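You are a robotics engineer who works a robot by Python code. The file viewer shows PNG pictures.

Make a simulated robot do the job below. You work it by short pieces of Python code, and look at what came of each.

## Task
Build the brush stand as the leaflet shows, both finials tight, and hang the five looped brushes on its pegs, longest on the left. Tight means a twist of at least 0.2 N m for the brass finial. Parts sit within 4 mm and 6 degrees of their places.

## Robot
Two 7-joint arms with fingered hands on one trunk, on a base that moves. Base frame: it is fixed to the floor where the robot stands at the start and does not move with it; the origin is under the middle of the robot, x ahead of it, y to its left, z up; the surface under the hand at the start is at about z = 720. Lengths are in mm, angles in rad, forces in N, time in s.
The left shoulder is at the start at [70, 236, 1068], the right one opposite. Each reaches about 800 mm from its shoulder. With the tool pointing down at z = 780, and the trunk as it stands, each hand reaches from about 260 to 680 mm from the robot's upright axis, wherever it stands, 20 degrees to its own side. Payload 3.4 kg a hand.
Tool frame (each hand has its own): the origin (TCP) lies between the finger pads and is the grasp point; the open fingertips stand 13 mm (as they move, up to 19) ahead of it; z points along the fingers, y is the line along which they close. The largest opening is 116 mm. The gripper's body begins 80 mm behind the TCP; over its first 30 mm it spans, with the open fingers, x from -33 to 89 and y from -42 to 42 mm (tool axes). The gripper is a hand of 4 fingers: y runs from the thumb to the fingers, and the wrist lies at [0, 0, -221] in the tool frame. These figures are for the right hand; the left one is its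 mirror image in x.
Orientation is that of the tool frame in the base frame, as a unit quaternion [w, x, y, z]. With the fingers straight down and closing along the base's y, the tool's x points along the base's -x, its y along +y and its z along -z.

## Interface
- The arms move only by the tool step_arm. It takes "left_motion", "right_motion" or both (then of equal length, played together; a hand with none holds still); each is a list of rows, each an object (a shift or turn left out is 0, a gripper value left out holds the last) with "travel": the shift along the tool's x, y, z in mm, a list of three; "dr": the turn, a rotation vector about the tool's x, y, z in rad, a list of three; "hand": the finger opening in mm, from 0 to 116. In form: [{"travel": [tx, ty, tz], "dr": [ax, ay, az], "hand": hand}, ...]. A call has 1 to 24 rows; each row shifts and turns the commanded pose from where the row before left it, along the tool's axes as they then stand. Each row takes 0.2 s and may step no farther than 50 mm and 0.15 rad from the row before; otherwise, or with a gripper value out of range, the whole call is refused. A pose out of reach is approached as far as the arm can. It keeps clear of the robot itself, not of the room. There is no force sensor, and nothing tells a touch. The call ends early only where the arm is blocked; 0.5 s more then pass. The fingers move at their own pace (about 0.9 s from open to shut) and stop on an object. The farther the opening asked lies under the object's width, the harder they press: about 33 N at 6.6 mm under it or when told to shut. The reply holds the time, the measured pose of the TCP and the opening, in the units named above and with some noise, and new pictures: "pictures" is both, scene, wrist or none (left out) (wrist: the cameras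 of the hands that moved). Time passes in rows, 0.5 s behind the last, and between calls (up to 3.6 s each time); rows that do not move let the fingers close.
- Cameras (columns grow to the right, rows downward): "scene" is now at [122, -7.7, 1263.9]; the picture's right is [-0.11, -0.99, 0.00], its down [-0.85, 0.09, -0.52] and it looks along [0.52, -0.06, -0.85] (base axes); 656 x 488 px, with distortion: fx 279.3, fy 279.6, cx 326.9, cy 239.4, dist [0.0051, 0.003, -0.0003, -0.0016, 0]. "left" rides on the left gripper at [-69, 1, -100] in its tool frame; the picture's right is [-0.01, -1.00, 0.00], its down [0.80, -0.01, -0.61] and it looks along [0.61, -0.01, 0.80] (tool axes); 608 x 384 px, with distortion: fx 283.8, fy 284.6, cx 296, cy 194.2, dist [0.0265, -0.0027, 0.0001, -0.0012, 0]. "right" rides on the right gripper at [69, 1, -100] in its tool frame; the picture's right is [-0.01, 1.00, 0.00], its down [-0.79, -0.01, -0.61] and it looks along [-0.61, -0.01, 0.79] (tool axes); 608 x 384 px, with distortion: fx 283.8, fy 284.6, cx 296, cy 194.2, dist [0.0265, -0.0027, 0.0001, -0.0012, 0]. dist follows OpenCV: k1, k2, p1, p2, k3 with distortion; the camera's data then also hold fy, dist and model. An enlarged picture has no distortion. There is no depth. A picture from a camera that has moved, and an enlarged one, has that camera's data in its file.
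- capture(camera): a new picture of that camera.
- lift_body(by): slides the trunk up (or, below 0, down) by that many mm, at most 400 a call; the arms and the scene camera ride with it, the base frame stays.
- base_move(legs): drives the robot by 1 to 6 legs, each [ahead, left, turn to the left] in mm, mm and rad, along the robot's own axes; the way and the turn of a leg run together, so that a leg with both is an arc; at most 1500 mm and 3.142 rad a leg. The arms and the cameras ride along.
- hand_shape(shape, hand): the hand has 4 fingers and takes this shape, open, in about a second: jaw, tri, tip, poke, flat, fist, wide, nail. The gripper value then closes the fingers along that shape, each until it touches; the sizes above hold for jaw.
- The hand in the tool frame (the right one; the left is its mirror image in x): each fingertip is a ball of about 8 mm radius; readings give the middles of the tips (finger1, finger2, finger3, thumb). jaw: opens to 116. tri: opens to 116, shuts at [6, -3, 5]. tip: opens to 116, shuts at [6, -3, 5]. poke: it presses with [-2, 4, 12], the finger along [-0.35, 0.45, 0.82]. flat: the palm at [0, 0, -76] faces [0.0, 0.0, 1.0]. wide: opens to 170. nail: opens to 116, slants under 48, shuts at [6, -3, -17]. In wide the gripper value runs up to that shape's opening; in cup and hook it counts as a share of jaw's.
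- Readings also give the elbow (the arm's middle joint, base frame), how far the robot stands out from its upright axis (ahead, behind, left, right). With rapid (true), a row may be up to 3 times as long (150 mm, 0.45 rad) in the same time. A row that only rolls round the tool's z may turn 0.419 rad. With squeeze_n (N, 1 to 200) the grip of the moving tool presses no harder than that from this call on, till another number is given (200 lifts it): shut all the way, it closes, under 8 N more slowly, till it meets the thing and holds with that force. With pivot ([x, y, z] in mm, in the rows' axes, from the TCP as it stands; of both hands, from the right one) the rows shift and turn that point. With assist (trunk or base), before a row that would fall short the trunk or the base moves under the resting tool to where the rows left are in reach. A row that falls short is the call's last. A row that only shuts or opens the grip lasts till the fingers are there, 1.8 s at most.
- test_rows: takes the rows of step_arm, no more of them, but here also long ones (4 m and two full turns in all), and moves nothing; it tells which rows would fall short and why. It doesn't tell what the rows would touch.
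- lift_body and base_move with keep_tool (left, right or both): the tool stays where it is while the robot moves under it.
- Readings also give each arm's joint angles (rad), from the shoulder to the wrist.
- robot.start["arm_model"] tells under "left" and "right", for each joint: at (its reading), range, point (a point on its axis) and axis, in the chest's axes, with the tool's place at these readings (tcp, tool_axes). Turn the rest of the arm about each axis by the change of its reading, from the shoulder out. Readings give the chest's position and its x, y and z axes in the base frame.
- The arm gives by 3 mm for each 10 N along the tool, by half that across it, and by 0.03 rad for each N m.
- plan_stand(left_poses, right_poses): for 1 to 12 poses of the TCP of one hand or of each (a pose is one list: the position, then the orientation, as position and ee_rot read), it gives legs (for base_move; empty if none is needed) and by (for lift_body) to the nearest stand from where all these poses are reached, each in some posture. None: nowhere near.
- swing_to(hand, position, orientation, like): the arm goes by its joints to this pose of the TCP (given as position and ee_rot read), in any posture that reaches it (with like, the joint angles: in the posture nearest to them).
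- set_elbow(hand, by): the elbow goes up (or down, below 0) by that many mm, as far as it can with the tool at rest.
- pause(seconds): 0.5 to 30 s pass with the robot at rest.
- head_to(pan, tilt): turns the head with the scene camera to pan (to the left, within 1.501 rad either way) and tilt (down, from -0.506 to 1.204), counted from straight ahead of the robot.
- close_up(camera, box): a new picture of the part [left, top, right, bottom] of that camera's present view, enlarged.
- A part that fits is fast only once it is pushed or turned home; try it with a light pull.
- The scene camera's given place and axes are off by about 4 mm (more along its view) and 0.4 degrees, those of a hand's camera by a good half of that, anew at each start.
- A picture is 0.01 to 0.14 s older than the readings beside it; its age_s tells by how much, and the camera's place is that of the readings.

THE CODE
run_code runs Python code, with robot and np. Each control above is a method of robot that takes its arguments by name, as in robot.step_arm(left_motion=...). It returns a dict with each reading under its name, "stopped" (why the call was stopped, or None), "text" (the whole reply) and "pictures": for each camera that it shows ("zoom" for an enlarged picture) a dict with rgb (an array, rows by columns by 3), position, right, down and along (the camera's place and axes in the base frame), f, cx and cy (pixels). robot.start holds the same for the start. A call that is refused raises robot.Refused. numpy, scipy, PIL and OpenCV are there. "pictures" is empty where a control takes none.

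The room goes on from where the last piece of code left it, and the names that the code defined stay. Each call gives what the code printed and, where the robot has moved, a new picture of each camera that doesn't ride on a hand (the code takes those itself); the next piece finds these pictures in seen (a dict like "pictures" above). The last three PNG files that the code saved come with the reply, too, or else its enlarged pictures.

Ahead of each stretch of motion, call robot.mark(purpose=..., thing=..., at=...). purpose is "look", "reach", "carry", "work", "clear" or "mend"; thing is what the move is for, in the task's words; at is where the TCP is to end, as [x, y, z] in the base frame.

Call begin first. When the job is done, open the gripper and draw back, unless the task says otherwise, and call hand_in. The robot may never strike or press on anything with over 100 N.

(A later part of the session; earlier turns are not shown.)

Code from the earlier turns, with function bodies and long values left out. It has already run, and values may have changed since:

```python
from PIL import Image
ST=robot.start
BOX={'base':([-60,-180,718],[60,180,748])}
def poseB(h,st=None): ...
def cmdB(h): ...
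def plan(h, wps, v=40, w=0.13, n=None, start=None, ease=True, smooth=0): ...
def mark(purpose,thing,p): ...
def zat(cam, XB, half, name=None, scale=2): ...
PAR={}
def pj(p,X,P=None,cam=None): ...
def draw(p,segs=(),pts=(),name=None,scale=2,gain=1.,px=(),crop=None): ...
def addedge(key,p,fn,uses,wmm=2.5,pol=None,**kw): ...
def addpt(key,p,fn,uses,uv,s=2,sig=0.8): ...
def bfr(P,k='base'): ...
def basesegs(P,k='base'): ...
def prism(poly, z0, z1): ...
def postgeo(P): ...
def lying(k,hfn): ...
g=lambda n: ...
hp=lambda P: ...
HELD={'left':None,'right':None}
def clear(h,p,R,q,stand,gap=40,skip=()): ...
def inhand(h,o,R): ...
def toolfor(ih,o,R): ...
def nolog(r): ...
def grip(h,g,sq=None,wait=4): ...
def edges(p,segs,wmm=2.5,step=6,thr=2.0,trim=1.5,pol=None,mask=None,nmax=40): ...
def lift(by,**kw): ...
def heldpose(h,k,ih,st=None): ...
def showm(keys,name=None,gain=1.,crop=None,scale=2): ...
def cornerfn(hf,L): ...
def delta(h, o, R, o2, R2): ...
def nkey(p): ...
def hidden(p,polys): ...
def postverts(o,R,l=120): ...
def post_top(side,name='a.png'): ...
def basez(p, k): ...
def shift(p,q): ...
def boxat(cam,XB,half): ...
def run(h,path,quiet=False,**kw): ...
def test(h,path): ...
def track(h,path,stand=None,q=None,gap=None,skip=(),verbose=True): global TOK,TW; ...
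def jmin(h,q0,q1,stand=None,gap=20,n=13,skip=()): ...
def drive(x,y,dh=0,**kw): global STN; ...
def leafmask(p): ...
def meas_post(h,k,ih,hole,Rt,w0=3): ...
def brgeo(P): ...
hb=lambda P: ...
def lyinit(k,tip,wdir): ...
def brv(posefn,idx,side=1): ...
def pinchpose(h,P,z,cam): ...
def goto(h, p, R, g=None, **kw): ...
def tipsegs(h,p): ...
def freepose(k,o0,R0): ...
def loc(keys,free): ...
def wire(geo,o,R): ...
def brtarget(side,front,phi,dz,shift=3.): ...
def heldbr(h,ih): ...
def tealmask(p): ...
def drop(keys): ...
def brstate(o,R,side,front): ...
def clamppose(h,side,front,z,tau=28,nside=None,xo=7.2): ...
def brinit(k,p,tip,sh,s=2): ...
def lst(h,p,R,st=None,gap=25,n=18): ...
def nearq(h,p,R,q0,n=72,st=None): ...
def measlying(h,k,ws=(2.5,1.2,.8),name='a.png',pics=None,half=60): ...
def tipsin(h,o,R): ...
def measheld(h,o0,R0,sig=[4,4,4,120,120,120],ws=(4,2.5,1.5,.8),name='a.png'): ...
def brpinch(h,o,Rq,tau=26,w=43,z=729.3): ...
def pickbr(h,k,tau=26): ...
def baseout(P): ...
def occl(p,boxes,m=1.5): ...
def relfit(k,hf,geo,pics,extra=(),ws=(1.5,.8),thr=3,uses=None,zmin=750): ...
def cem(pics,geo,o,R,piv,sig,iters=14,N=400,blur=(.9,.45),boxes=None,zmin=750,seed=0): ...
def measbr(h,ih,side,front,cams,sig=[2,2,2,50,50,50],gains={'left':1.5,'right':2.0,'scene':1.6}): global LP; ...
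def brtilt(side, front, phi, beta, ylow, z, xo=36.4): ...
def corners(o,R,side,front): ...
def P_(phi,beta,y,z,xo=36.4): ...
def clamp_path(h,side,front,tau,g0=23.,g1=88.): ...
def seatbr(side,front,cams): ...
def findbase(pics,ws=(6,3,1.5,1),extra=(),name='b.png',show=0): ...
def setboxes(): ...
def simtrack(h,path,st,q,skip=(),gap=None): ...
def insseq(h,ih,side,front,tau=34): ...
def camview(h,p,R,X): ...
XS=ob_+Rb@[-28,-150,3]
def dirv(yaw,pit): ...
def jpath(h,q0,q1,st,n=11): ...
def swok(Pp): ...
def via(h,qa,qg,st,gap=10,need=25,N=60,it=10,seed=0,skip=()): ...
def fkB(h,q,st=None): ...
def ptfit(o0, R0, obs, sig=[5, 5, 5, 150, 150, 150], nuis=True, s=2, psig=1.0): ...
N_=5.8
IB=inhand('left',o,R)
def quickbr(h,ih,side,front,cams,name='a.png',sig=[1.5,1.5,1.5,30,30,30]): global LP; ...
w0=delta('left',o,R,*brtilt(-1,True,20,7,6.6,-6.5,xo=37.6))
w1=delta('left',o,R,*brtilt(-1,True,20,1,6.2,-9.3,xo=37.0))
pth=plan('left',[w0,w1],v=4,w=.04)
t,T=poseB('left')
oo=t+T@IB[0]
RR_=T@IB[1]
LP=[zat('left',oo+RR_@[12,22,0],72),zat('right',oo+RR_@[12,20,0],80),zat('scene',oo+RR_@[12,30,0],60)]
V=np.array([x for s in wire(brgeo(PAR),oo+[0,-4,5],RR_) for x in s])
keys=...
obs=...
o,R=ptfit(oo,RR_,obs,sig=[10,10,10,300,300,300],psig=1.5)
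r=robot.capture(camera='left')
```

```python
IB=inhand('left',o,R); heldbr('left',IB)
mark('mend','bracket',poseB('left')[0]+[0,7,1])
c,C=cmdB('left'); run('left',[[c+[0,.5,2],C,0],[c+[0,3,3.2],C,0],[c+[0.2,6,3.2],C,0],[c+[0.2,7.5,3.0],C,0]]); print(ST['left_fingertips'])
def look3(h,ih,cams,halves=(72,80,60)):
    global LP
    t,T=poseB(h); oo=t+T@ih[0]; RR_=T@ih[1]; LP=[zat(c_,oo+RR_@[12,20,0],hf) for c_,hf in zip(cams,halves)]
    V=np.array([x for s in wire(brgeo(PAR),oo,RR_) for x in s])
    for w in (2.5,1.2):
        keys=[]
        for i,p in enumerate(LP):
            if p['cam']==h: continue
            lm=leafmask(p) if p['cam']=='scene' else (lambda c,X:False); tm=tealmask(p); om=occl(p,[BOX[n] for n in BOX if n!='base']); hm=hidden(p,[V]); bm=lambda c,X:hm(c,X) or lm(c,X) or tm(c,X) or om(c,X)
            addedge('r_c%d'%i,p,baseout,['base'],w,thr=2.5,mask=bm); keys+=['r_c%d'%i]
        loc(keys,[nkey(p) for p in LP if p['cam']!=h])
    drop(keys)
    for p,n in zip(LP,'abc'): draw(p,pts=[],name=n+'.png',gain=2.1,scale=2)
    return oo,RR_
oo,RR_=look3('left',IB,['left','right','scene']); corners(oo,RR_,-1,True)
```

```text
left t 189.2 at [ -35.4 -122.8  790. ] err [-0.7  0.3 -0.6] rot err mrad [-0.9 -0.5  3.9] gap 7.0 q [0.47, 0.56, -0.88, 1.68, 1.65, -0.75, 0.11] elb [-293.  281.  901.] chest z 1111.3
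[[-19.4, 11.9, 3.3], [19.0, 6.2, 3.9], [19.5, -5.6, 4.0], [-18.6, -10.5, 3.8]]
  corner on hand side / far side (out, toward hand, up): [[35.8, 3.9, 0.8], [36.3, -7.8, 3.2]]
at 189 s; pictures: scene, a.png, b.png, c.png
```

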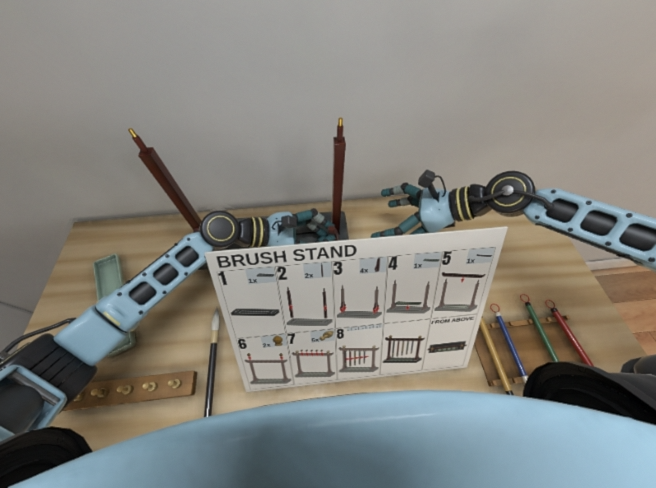

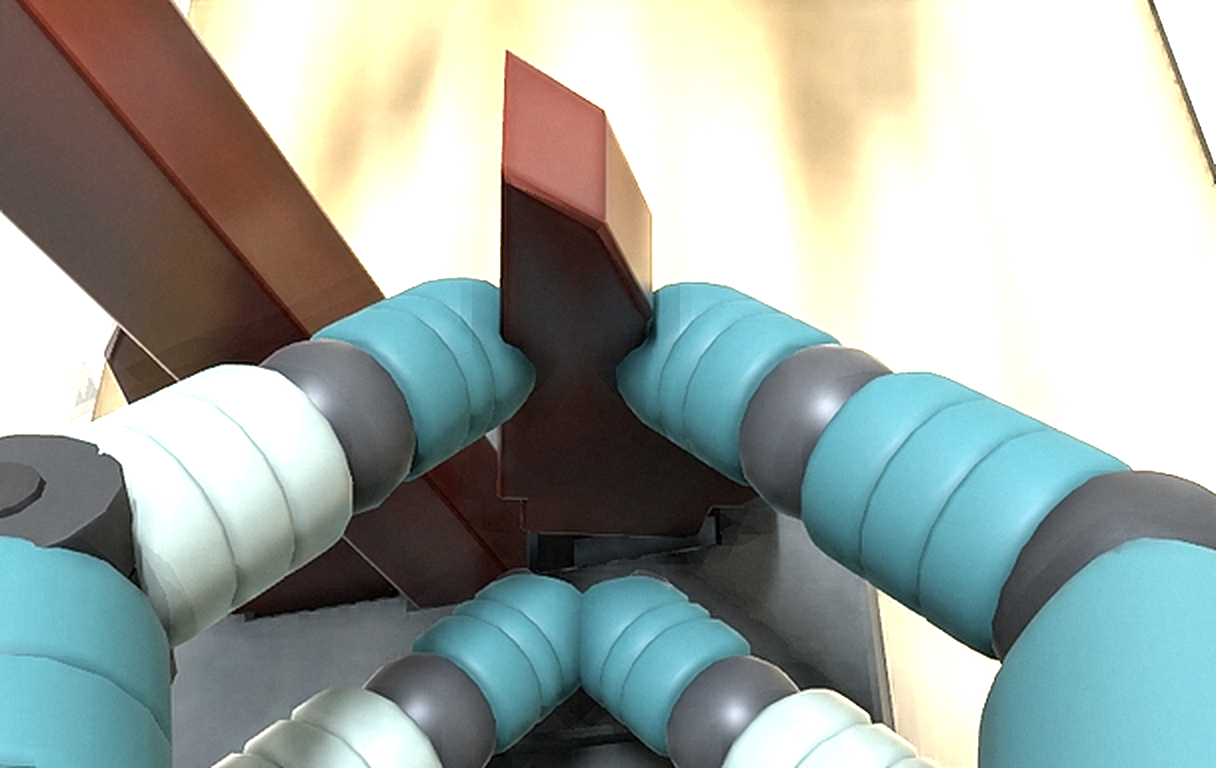

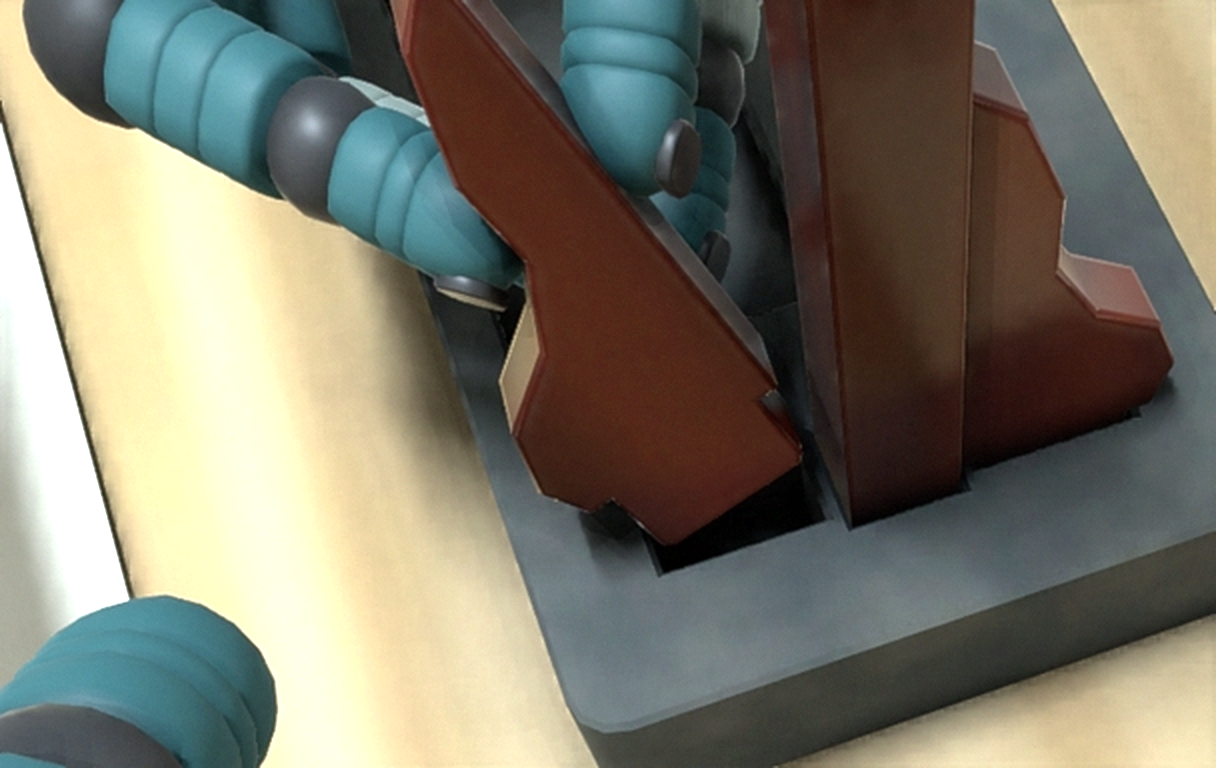

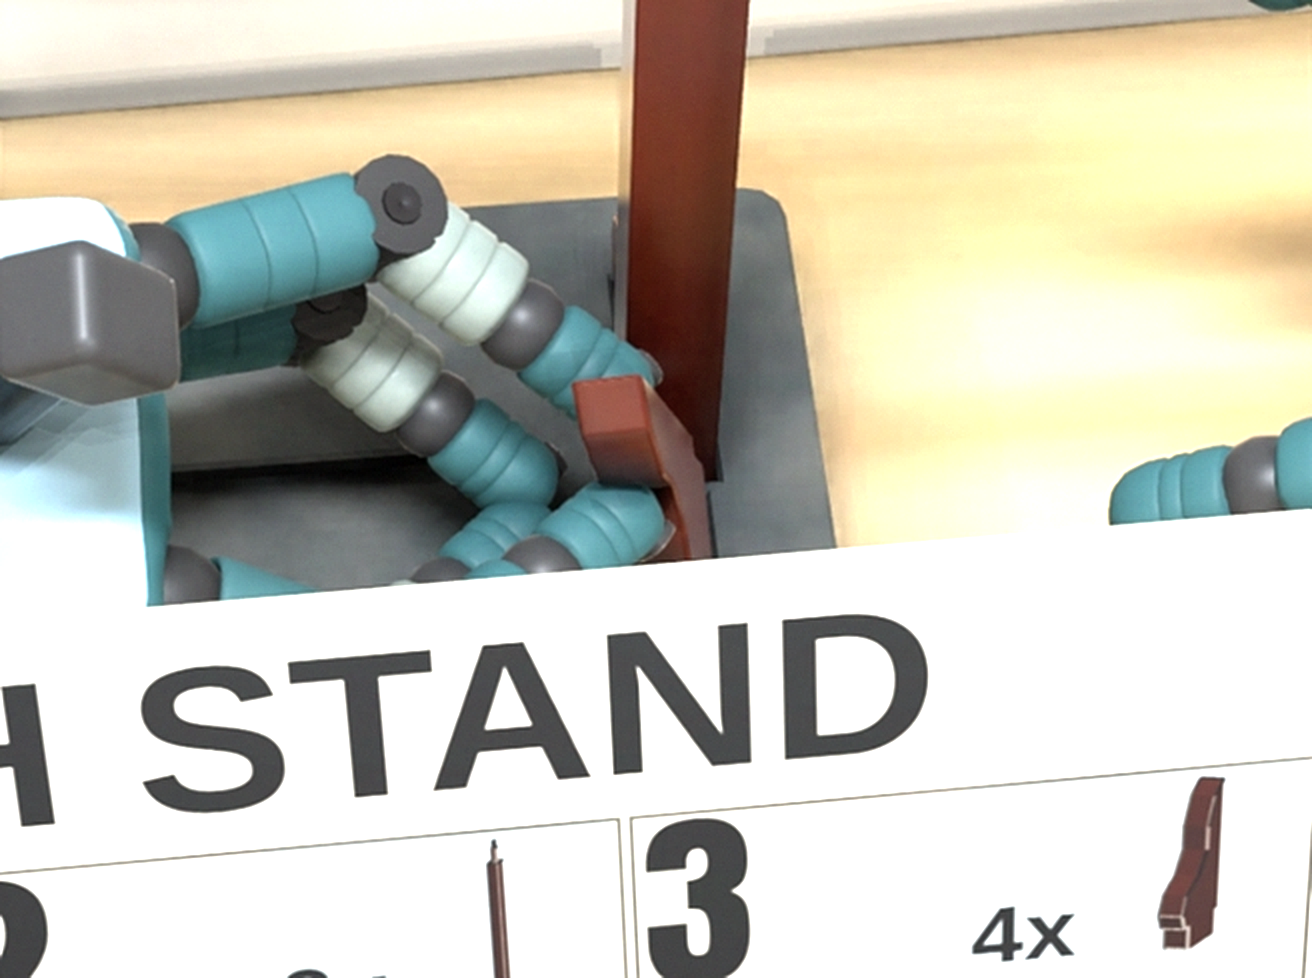

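```python
def slotpts(p,L,side,front):
    s=-1 if front else 1; ny=1 if front else -1; ob_,Rb=bfr(PAR); X=np.array([ob_+Rb@[s*a,150*side+ny*b,0] for (a,b),_ in L])
    print(' slot px res',((pj(p,X)+.5)*2-.5-np.array([u for _,u in L])).round(0).tolist())
    addpt('sl',p,lambda P:X,[],[u for _,u in L],sig=1.0); loc(['sl'],[nkey(p)]); drop(['sl']); print('  ->',((pj(p,X)+.5)*2-.5-np.array([u for _,u in L])).round(0).tolist(),PAR[nkey(p)])
slotpts(LP[0],[((39.5,6.6),(720,543)),((12.6,6.6),(529,572))],-1,True)
slotpts(LP[1],[((39.5,-6.6),(660,576)),((12.6,-6.6),(826,521))],-1,True)
obs=[(LP[0],[((0,0,N_),(499,498)),((3.2,0,N_),(526,498)),((3.3,-13.4,N_),(524,532)),((29.2,-13.4,N_),(699,536)),((29.2,0,N_),(711,506)),((0,67.8,N_),(504,178)),((0,67.8,-N_),(506,51)),((8.3,61.4,N_),(600,228)),((8.3,61.4,-N_),(604,110)),((14.2,48.3,N_),(650,321))]),
(LP[1],[((29.2,-13.4,-N_),(669,547)),((3.3,-13.4,-N_),(803,459)),((3.2,0,-N_),(760,399)),((0,0,-N_),(778,388)),((29.2,0,-N_),(611,501)),((33.2,0,-N_),(591,513)),((36.2,7.9,-N_),(541,493)),((32.3,17.9,-N_),(514,436)),((21.4,24.6,-N_),(543,354)),((14.6,35.4,-N_),(528,261)),((14.2,48.3,-N_),(458,188)),((8.3,61.4,-N_),(409,52))]),
(LP[2],[((0,67.8,N_),(574,382)),((0,67.8,-N_),(642,375)),((8.3,61.4,N_),(582,434)),((8.3,61.4,-N_),(652,427))])]
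o,R=ptfit(oo,RR_,obs,sig=[10,10,10,300,300,300],psig=1.5); brstate(o,R,-1,True); corners(o,R,-1,True); tipsin('left',o,R)
Image.fromarray(np.hstack([draw(p,wire(brgeo(PAR),o,R)+[tuple(s) for s in basesegs(PAR)],gain=1.9,scale=1.5,crop=[210,0,700,576]) for p in LP])).save('a.png')
```

```text
slot px res [[10.0, 0.0], [27.0, -2.0]]
  -> [[3.0, 1.0], [21.0, -1.0]] [ 0.8 -0.1 -0.1  0.1  1.2  0.1]
 slot px res [[0.0, -3.0], [-1.0, -1.0]]
  -> [[-2.0, -3.0], [-2.0, -1.0]] [-1.2 -1.  -0.4  2.3 -2.5 -0.4]
 px res [np.float64(1.3), np.float64(1.0), np.float64(1.7)] k [ -0.3   1.1  -0.3  10.7  -2.  -31.2] [0.1 0.2 0.1 4.2 3.  8. ]
 outer corner [36.6  0.1  1.8] inner corner [12.8  0.4 12.1] tip [41.7 16.5 86.7] lean 23.5 sideways 11.3 yaw -0.8
  corner on hand side / far side (out, toward hand, up): [[36.1, 5.9, 0.5], [36.9, -5.8, 2.7]]
  tips in part [[-5.0, 36.5, 4.2], [3.0, 5.9, 26.7], [14.8, 6.2, 26.8], [17.4, 37.1, 4.1]]
at 189 s; pictures: a.png
```

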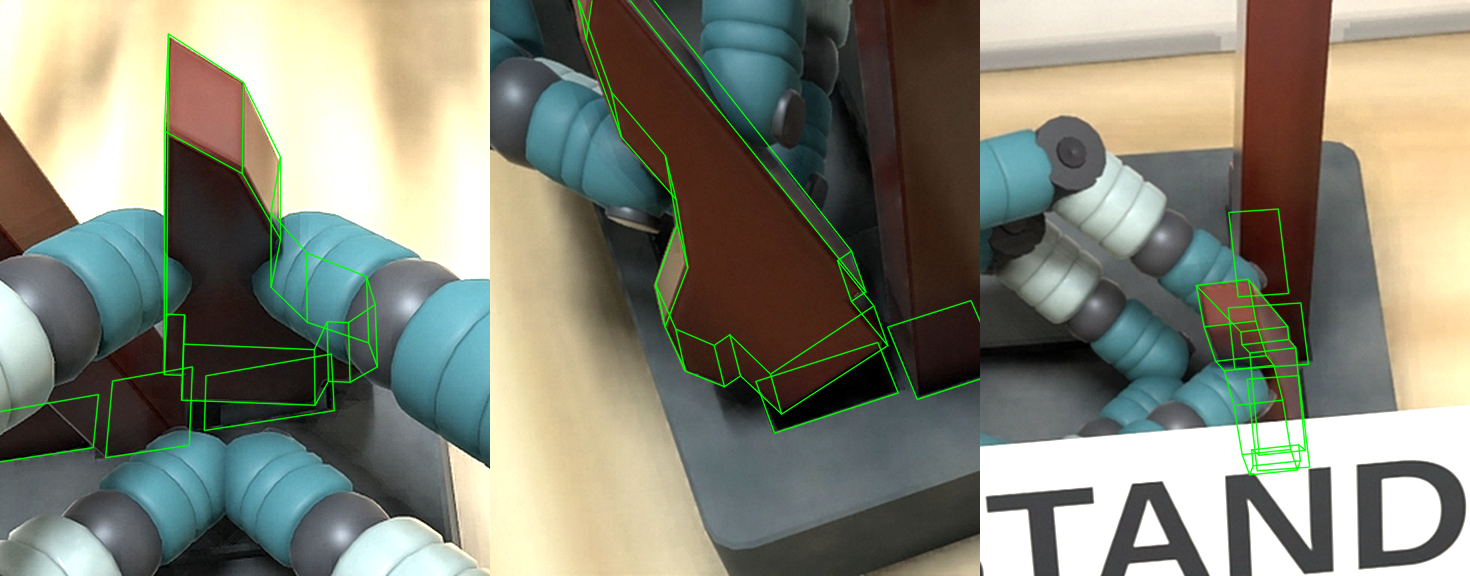

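```python
IB=inhand('left',o,R); heldbr('left',IB); mark('carry','bracket',poseB('left')[0]+[0,-4,-8])
W=[delta('left',o,R,*brtilt(-1,True,23,b_,y_,z_,xo=36.2)) for b_,y_,z_ in [(11.3,5.7,-1.2),(11.3,6.2,-2.4),(11,7.2,-3.2),(10,7.2,-4.6),(9,6.9,-6)]]
run('left',[[w[0],w[1],0] for w in W]); print(ST['left_fingertips'])
oo,RR_=look3('left',IB,['left','right']); corners(oo,RR_,-1,True)
Image.fromarray(np.hstack([draw(p,wire(brgeo(PAR),oo,RR_)+[tuple(s) for s in basesegs(PAR)],gain=1.9,scale=1.5,crop=[210,0,700,576]) for p in LP])).save('c.png')
```

```text
left t 190.8 at [ -35.4 -121.9  785.5] err [0.2 1.1 0.9] rot err mrad [-2.3 -1.2 -0.6] gap 7.2 q [0.48, 0.59, -0.93, 1.72, 1.56, -0.68, 0.24] elb [-293.  287.  906.] chest z 1110.9
[[-19.4, 11.9, 3.3], [19.5, 4.9, 3.8], [19.5, -5.6, 4.0], [-18.6, -12.4, 4.4]]
  corner on hand side / far side (out, toward hand, up): [[35.4, 7.7, -4.5], [35.5, -4.2, -2.6]]
at 191 s; pictures: scene, a.png, b.png, c.png
```

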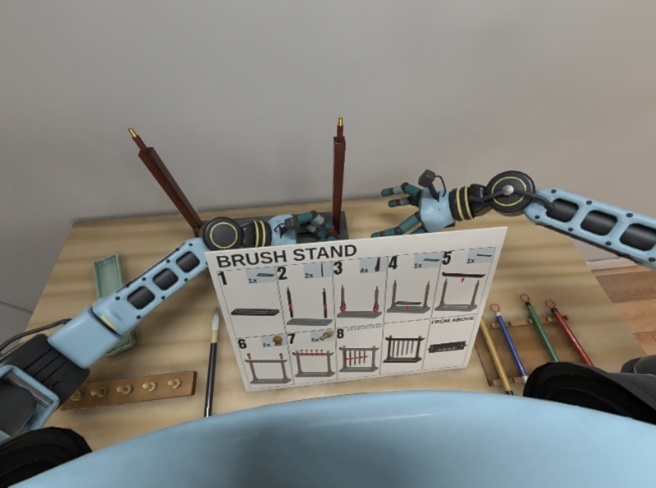

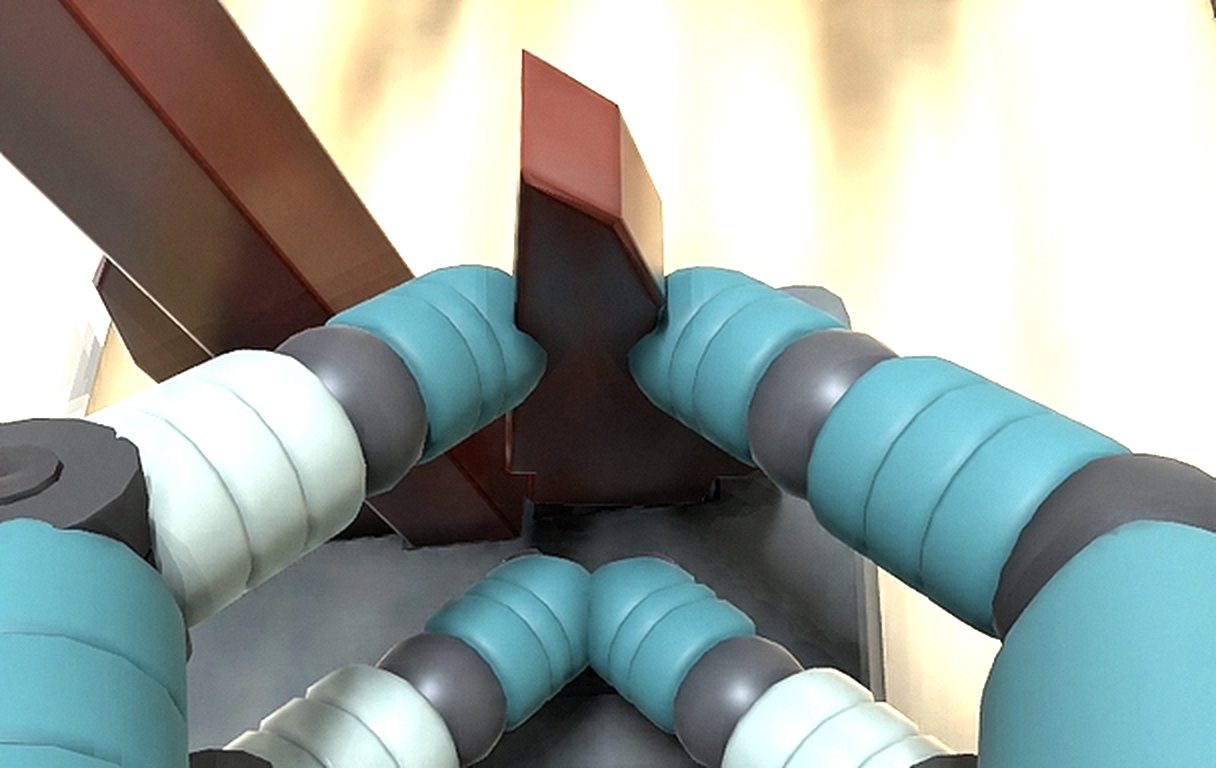

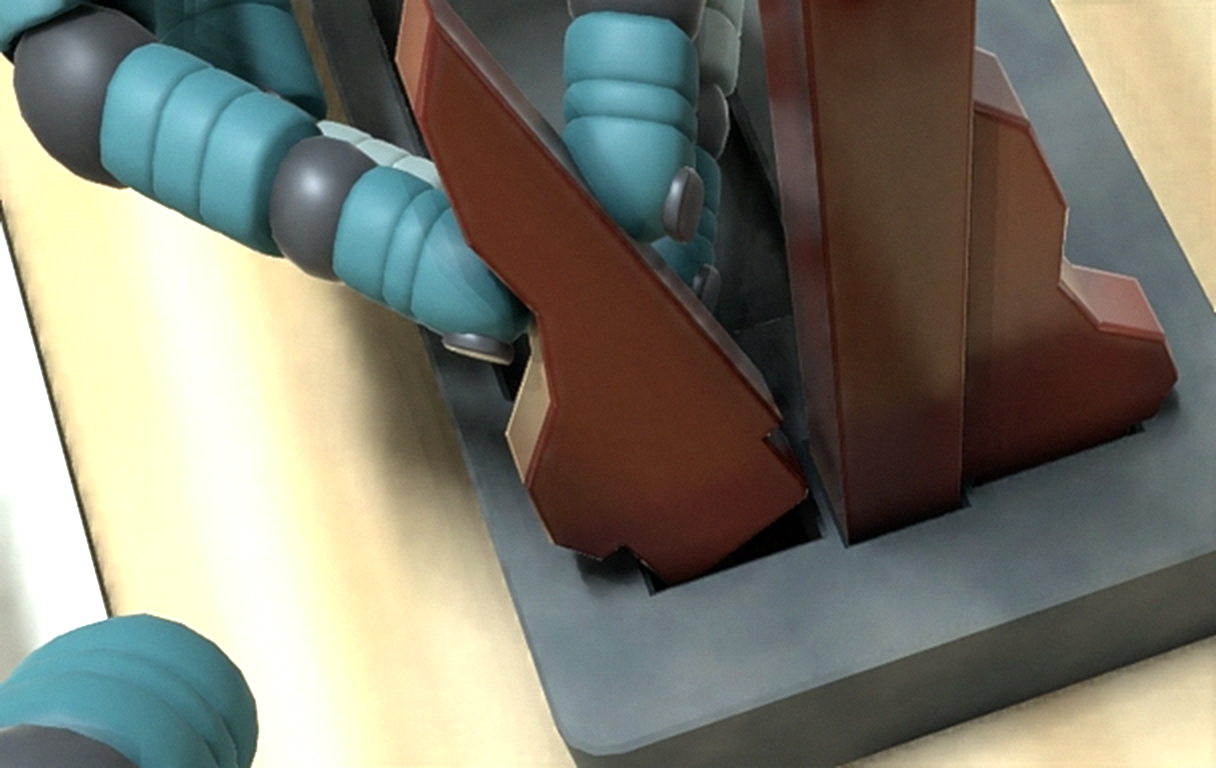

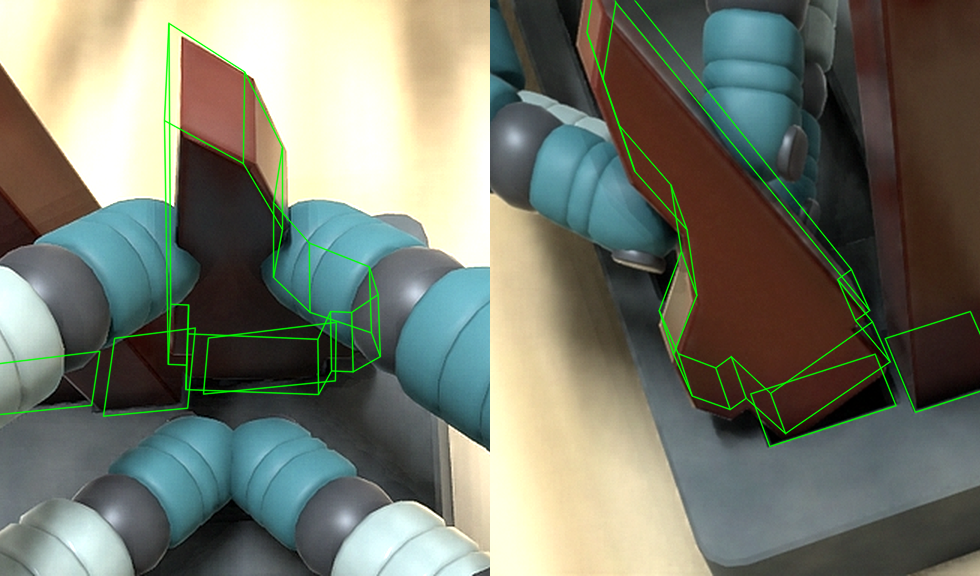

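```python
W=[delta('left',oo,RR_,*brtilt(-1,True,p_,b_,y_,z_,xo=x_)) for p_,b_,y_,z_,x_ in [(23,7,7.2,-5.0,35.6),(22.5,4.5,6.9,-6,35.8),(22,2,6.5,-7.4,36),(21.5,0,6.2,-8.6,36.2),(21,-1,6.2,-9.3,36.3)]]
run('left',[[w[0],w[1],0] for w in W]); print(ST['left_fingertips'])
oo,RR_=look3('left',IB,['left','right','scene']); corners(oo,RR_,-1,True)
Image.fromarray(np.hstack([draw(p,wire(brgeo(PAR),oo,RR_)+[tuple(s) for s in basesegs(PAR)],gain=1.9,scale=1.5,crop=[210,0,700,576]) for p in LP])).save('c.png')
```

```text
left t 192.5 at [ -36.4 -132.7  782.3] err [-1.2 -0.8  0. ] rot err mrad [1.  1.8 1.4] gap 7.1 q [0.6, 0.56, -1.02, 1.76, 1.28, -0.78, 0.58] elb [-268.  278.  920.] chest z 1111.0
[[-19.4, 11.9, 3.3], [19.5, 4.9, 3.8], [19.5, -5.6, 4.0], [-18.1, -11.8, 3.9]]
  corner on hand side / far side (out, toward hand, up): [[37.7, 4.3, -10.2], [37.7, -7.7, -10.4]]
at 193 s; pictures: scene, a.png, b.png, c.png
```

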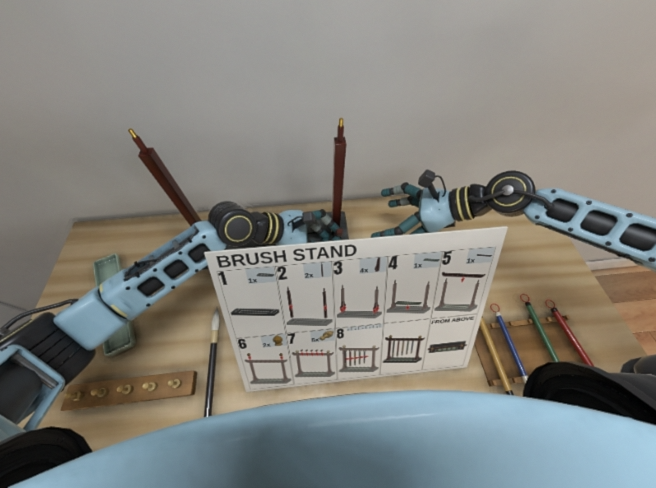

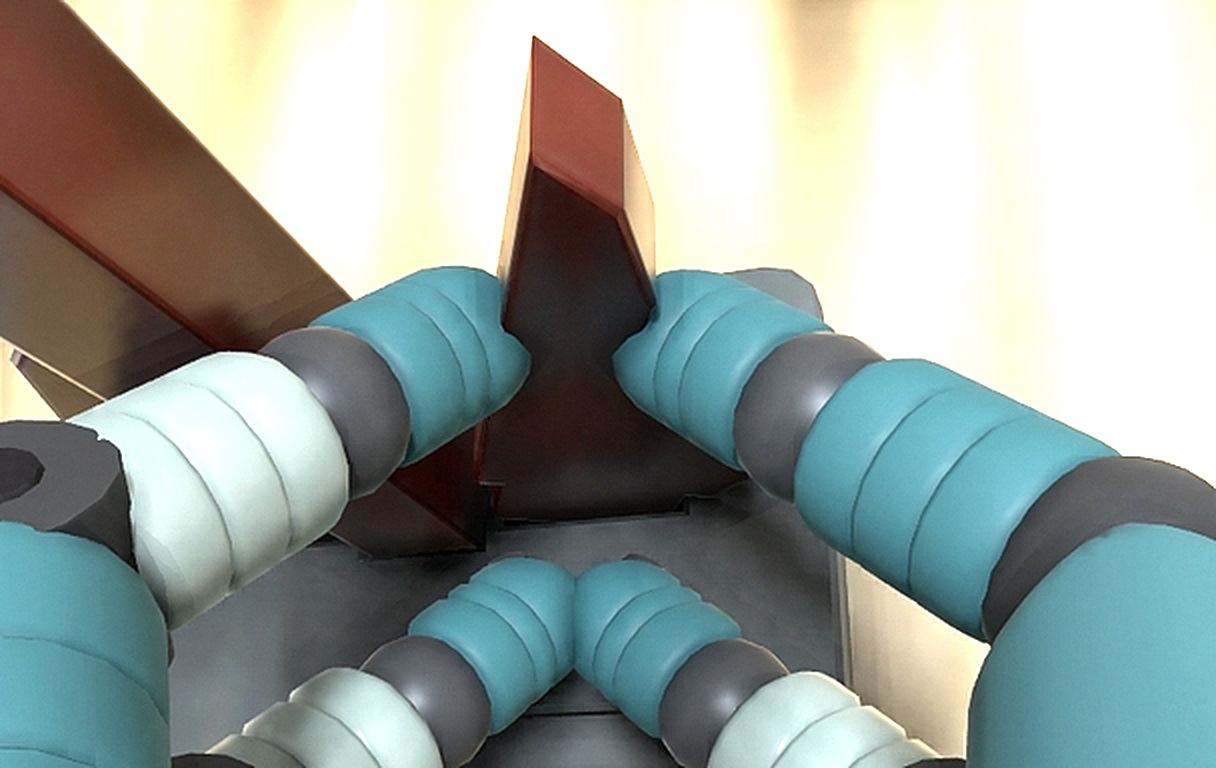

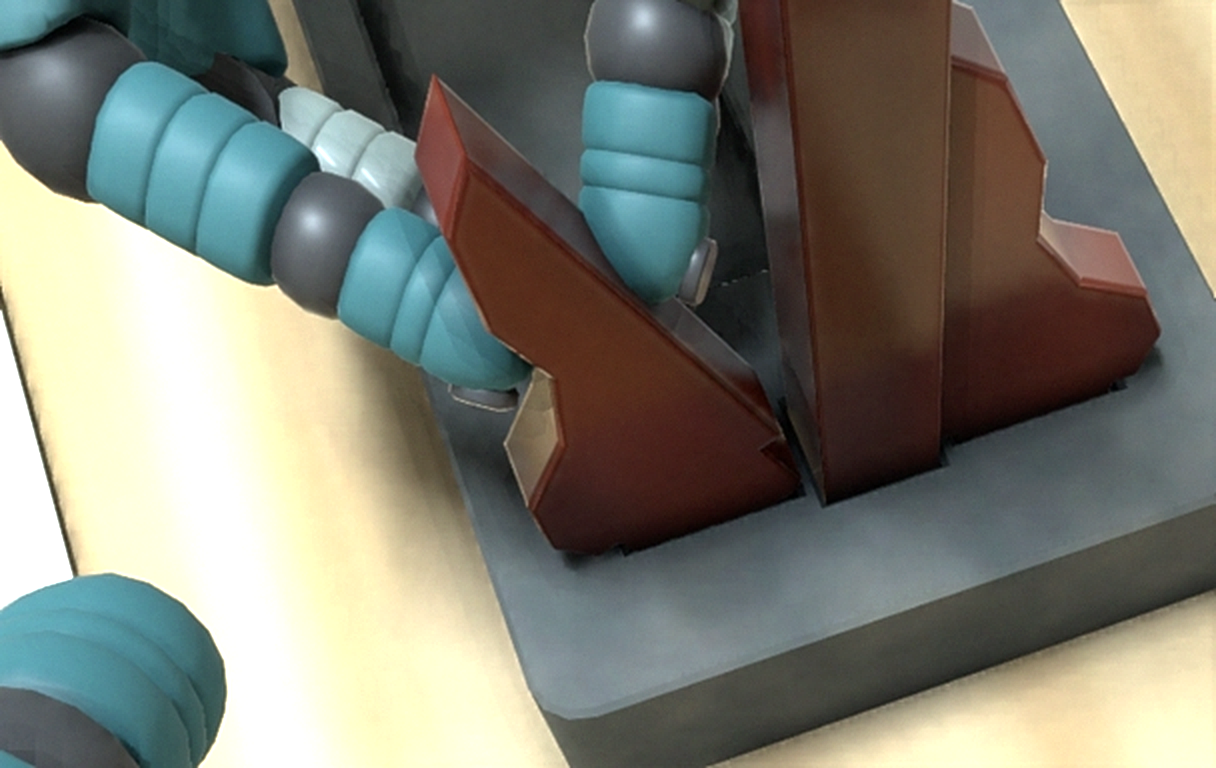

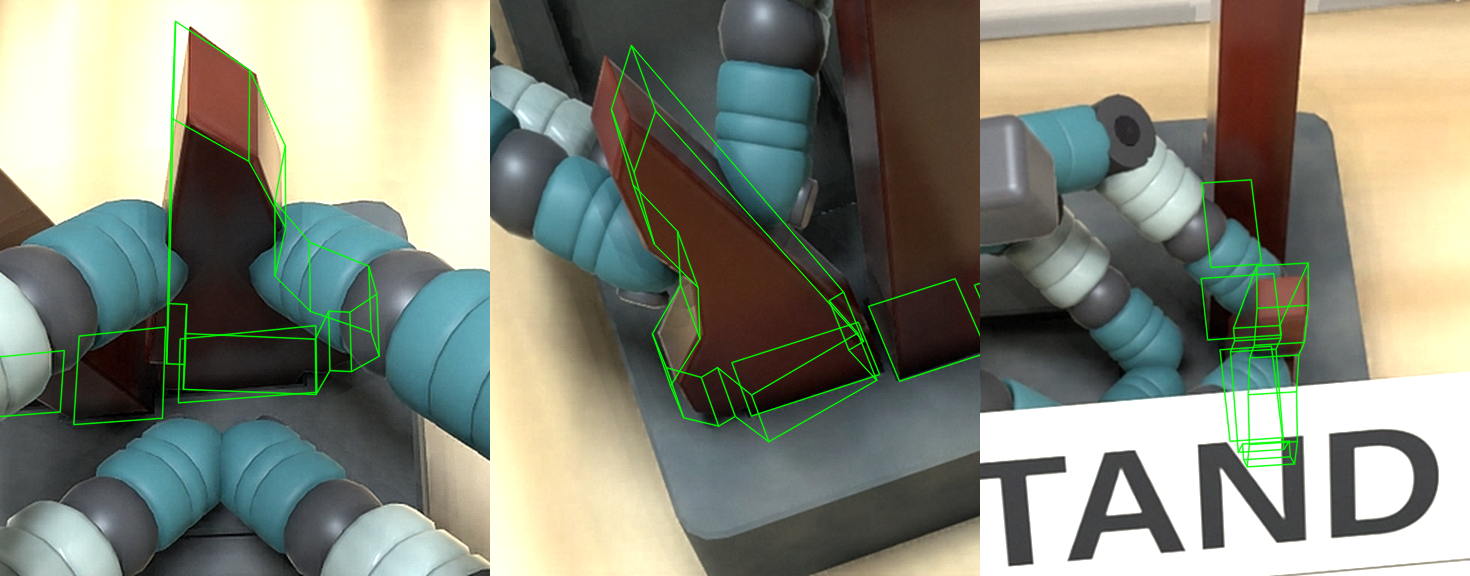

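```python
HELD['left']=None
for tau in (44,48,52):
    pth=clamp_path('left',-1,True,tau); q=track('left',pth,skip=('table','brRR','brRRt')); print(tau,len(pth))
pq,Rq=clamppose('left',-1,True,45,48); print(pq,poseB('left')[0])
```

```text
  track 16 rows; ik fails [] end q [0.79, 0.42, -1.03, 1.49, 1.45, -1.07, 0.68] {'leaf': (16, 'fore', 0), 'base': (2, 'hand', 0), 'postL': (23, 'fore', 11), 'postR': (-3, 'hand', 0)}
44 16
  track 16 rows; ik fails [] end q [0.82, 0.41, -1.06, 1.5, 1.4, -1.11, 0.75] {'leaf': (16, 'fore', 0), 'base': (2, 'hand', 0), 'postL': (28, 'fore', 11), 'postR': (-3, 'hand', 0)}
48 16
  track 16 rows; ik fails [] end q [0.86, 0.39, -1.08, 1.5, 1.34, -1.16, 0.81] {'leaf': (16, 'fore', 0), 'base': (2, 'hand', 0), 'postL': (33, 'fore', 11), 'postR': (-3, 'hand', 0)}
52 16
[ -12.3 -130.8  785.6] [ -36.4 -132.7  782.3]
at 193 s; pictures: none, as the robot has not moved
```

```python
pth=clamp_path('left',-1,True,46,g0=23.,g1=94.); assert test('left',pth)
mark('reach','bracket',pth[-1][0]); run('left',pth)
ob_,Rb=bfr(PAR); zat('right',ob_+Rb@[-15,-150,25],85,'a.png',1.5); zat('left',ob_+Rb@[-15,-150,30],95,'b.png',1.5);
```

```text
every row is in reach
left t 200.5 at [ -12.  -130.5  783.8] err [ 0.4  0.5 -1.2] rot err mrad [-2.8  0.3  6. ] gap 92.1 q [0.79, 0.42, -1.04, 1.51, 1.41, -1.09, 0.73] elb [-225.  244.  939.] chest z 1110.9
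at 201 s; pictures: scene, a.png, b.png
```

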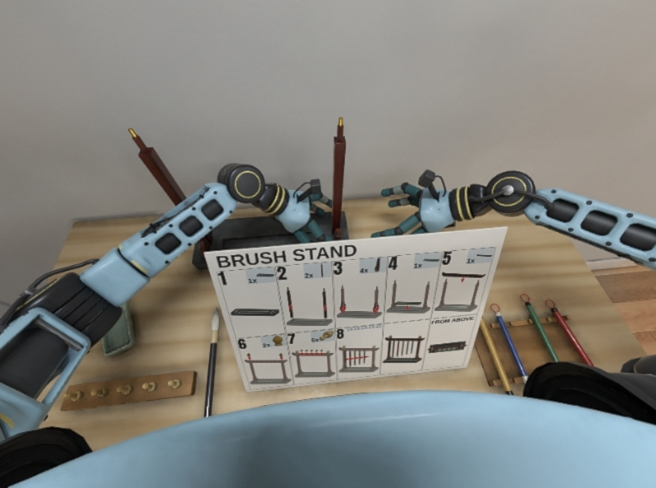

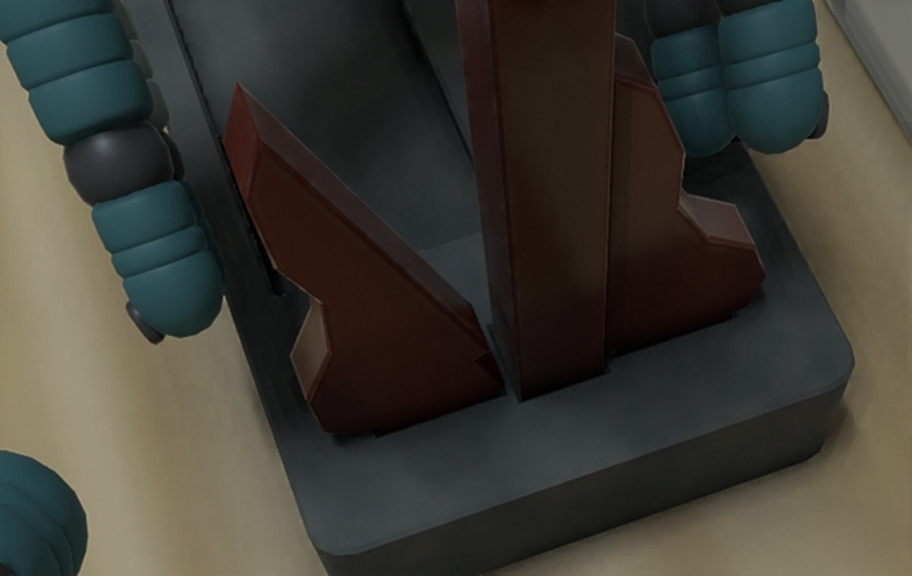

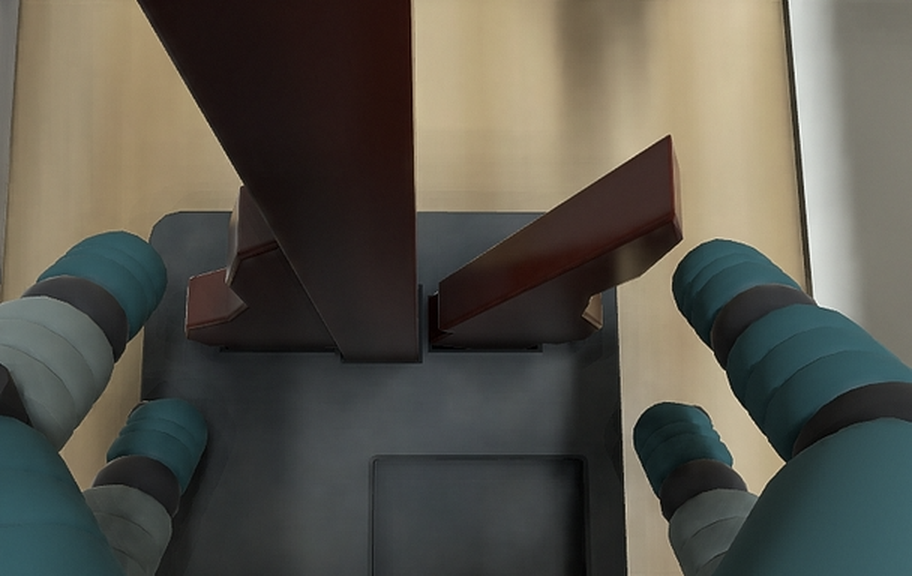

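```python
c,C=cmdB('left'); ex=Rb[:,0]
mark('work','bracket',c+ex*7+[0,0,-4])
pth=[[c+ex*d+[0,0,dz],C,g] for d,dz,g in [(1,.5,82),(2.5,1,74),(4,1,66),(5.5,1,58),(6.5,1,50),(6.8,1,44),(6.8,1,38)]]+[[c+ex*6.8+[0,0,1],C,38]]*4
run('left',pth,squeeze_n=9); print(ST['left_fingertips'])
zat('right',ob_+Rb@[-15,-150,25],85,'a.png',1.5); zat('left',ob_+Rb@[-15,-150,30],95,'b.png',1.5);
```

```text
left t 204.0 at [  -5.9 -130.1  785.2] err [-0.3  1.2 -0.8] rot err mrad [-1.6 -1.1  6.6] gap 39.7 q [0.8, 0.4, -1.03, 1.49, 1.42, -1.1, 0.71] elb [-218.  242.  941.] chest z 1110.9
[[-19.7, 30.8, 5.0], [18.8, 25.8, 3.8], [18.8, -27.2, 4.6], [-19.1, -29.0, 5.2]]
at 204 s; pictures: scene, a.png, b.png
```

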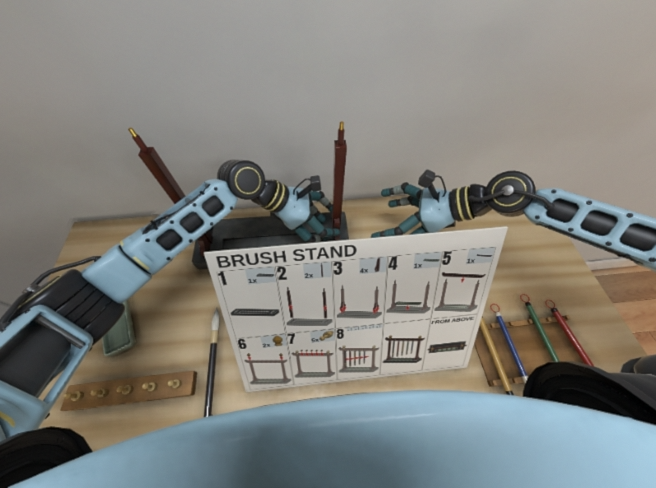

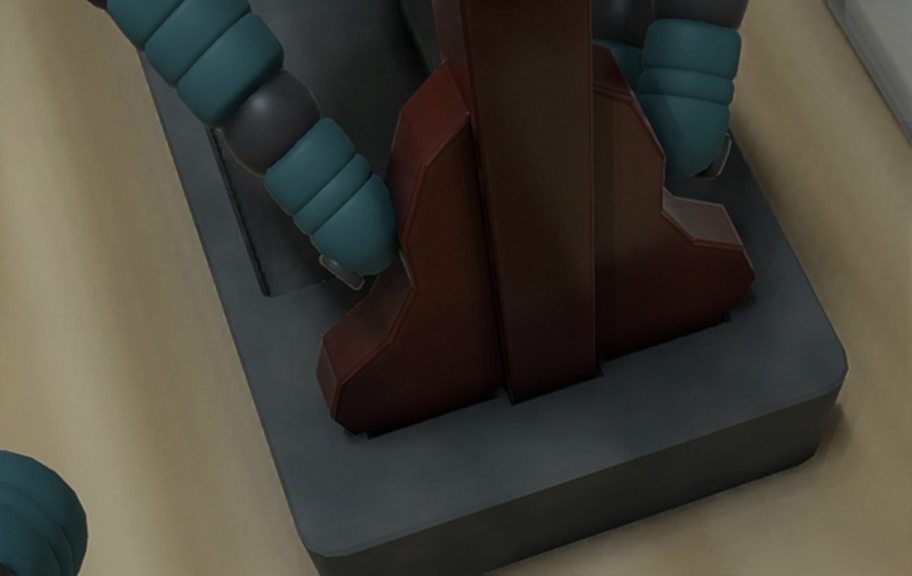

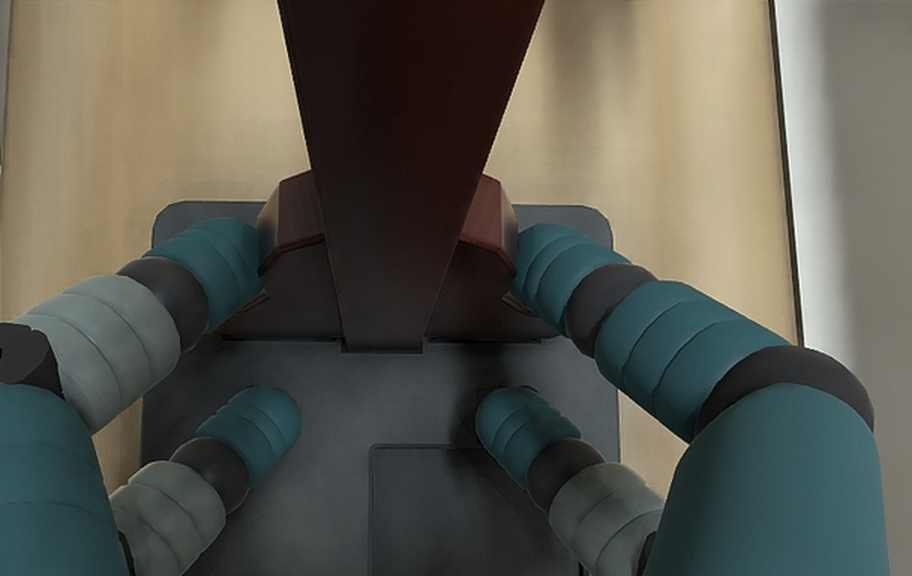

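```python
c,C=cmdB('left'); run('left',[[c+[0,0,-dz],C,38] for dz in (1.5,3,4)])
findbase([zat('right',XS,110),zat('scene',ob_+[0,-60,0],170)],ws=(3,1.5,1),name='b.png',extra=[([-45,-160,750],[-5,-140,818])])
o,R=seatbr(-1,True,['right','left'])
```

```text
left t 205.6 at [  -7.1 -131.7  784.6] err [-1.5 -0.5  2.6] rot err mrad [-7.9 -1.7  4. ] gap 39.5 q [0.8, 0.4, -1.03, 1.48, 1.42, -1.09, 0.7] elb [-222.  238.  941.] chest z 1111.0
base [ -1.2  -1.2 749.5 -30.3] change [ 0.2 -1.7 -0.2 -1.5] [0.6 0.5 0.2 2. ]
 outer corner [ 38.6   0.5 -12.9] inner corner [ 12.7  -0.  -13.1] tip [ 8.9 -2.2 68.4] lean -0.3 sideways -1.5 yaw 1.2
 shoulder height 0.49
at 206 s; pictures: scene, b.png, a.png
```

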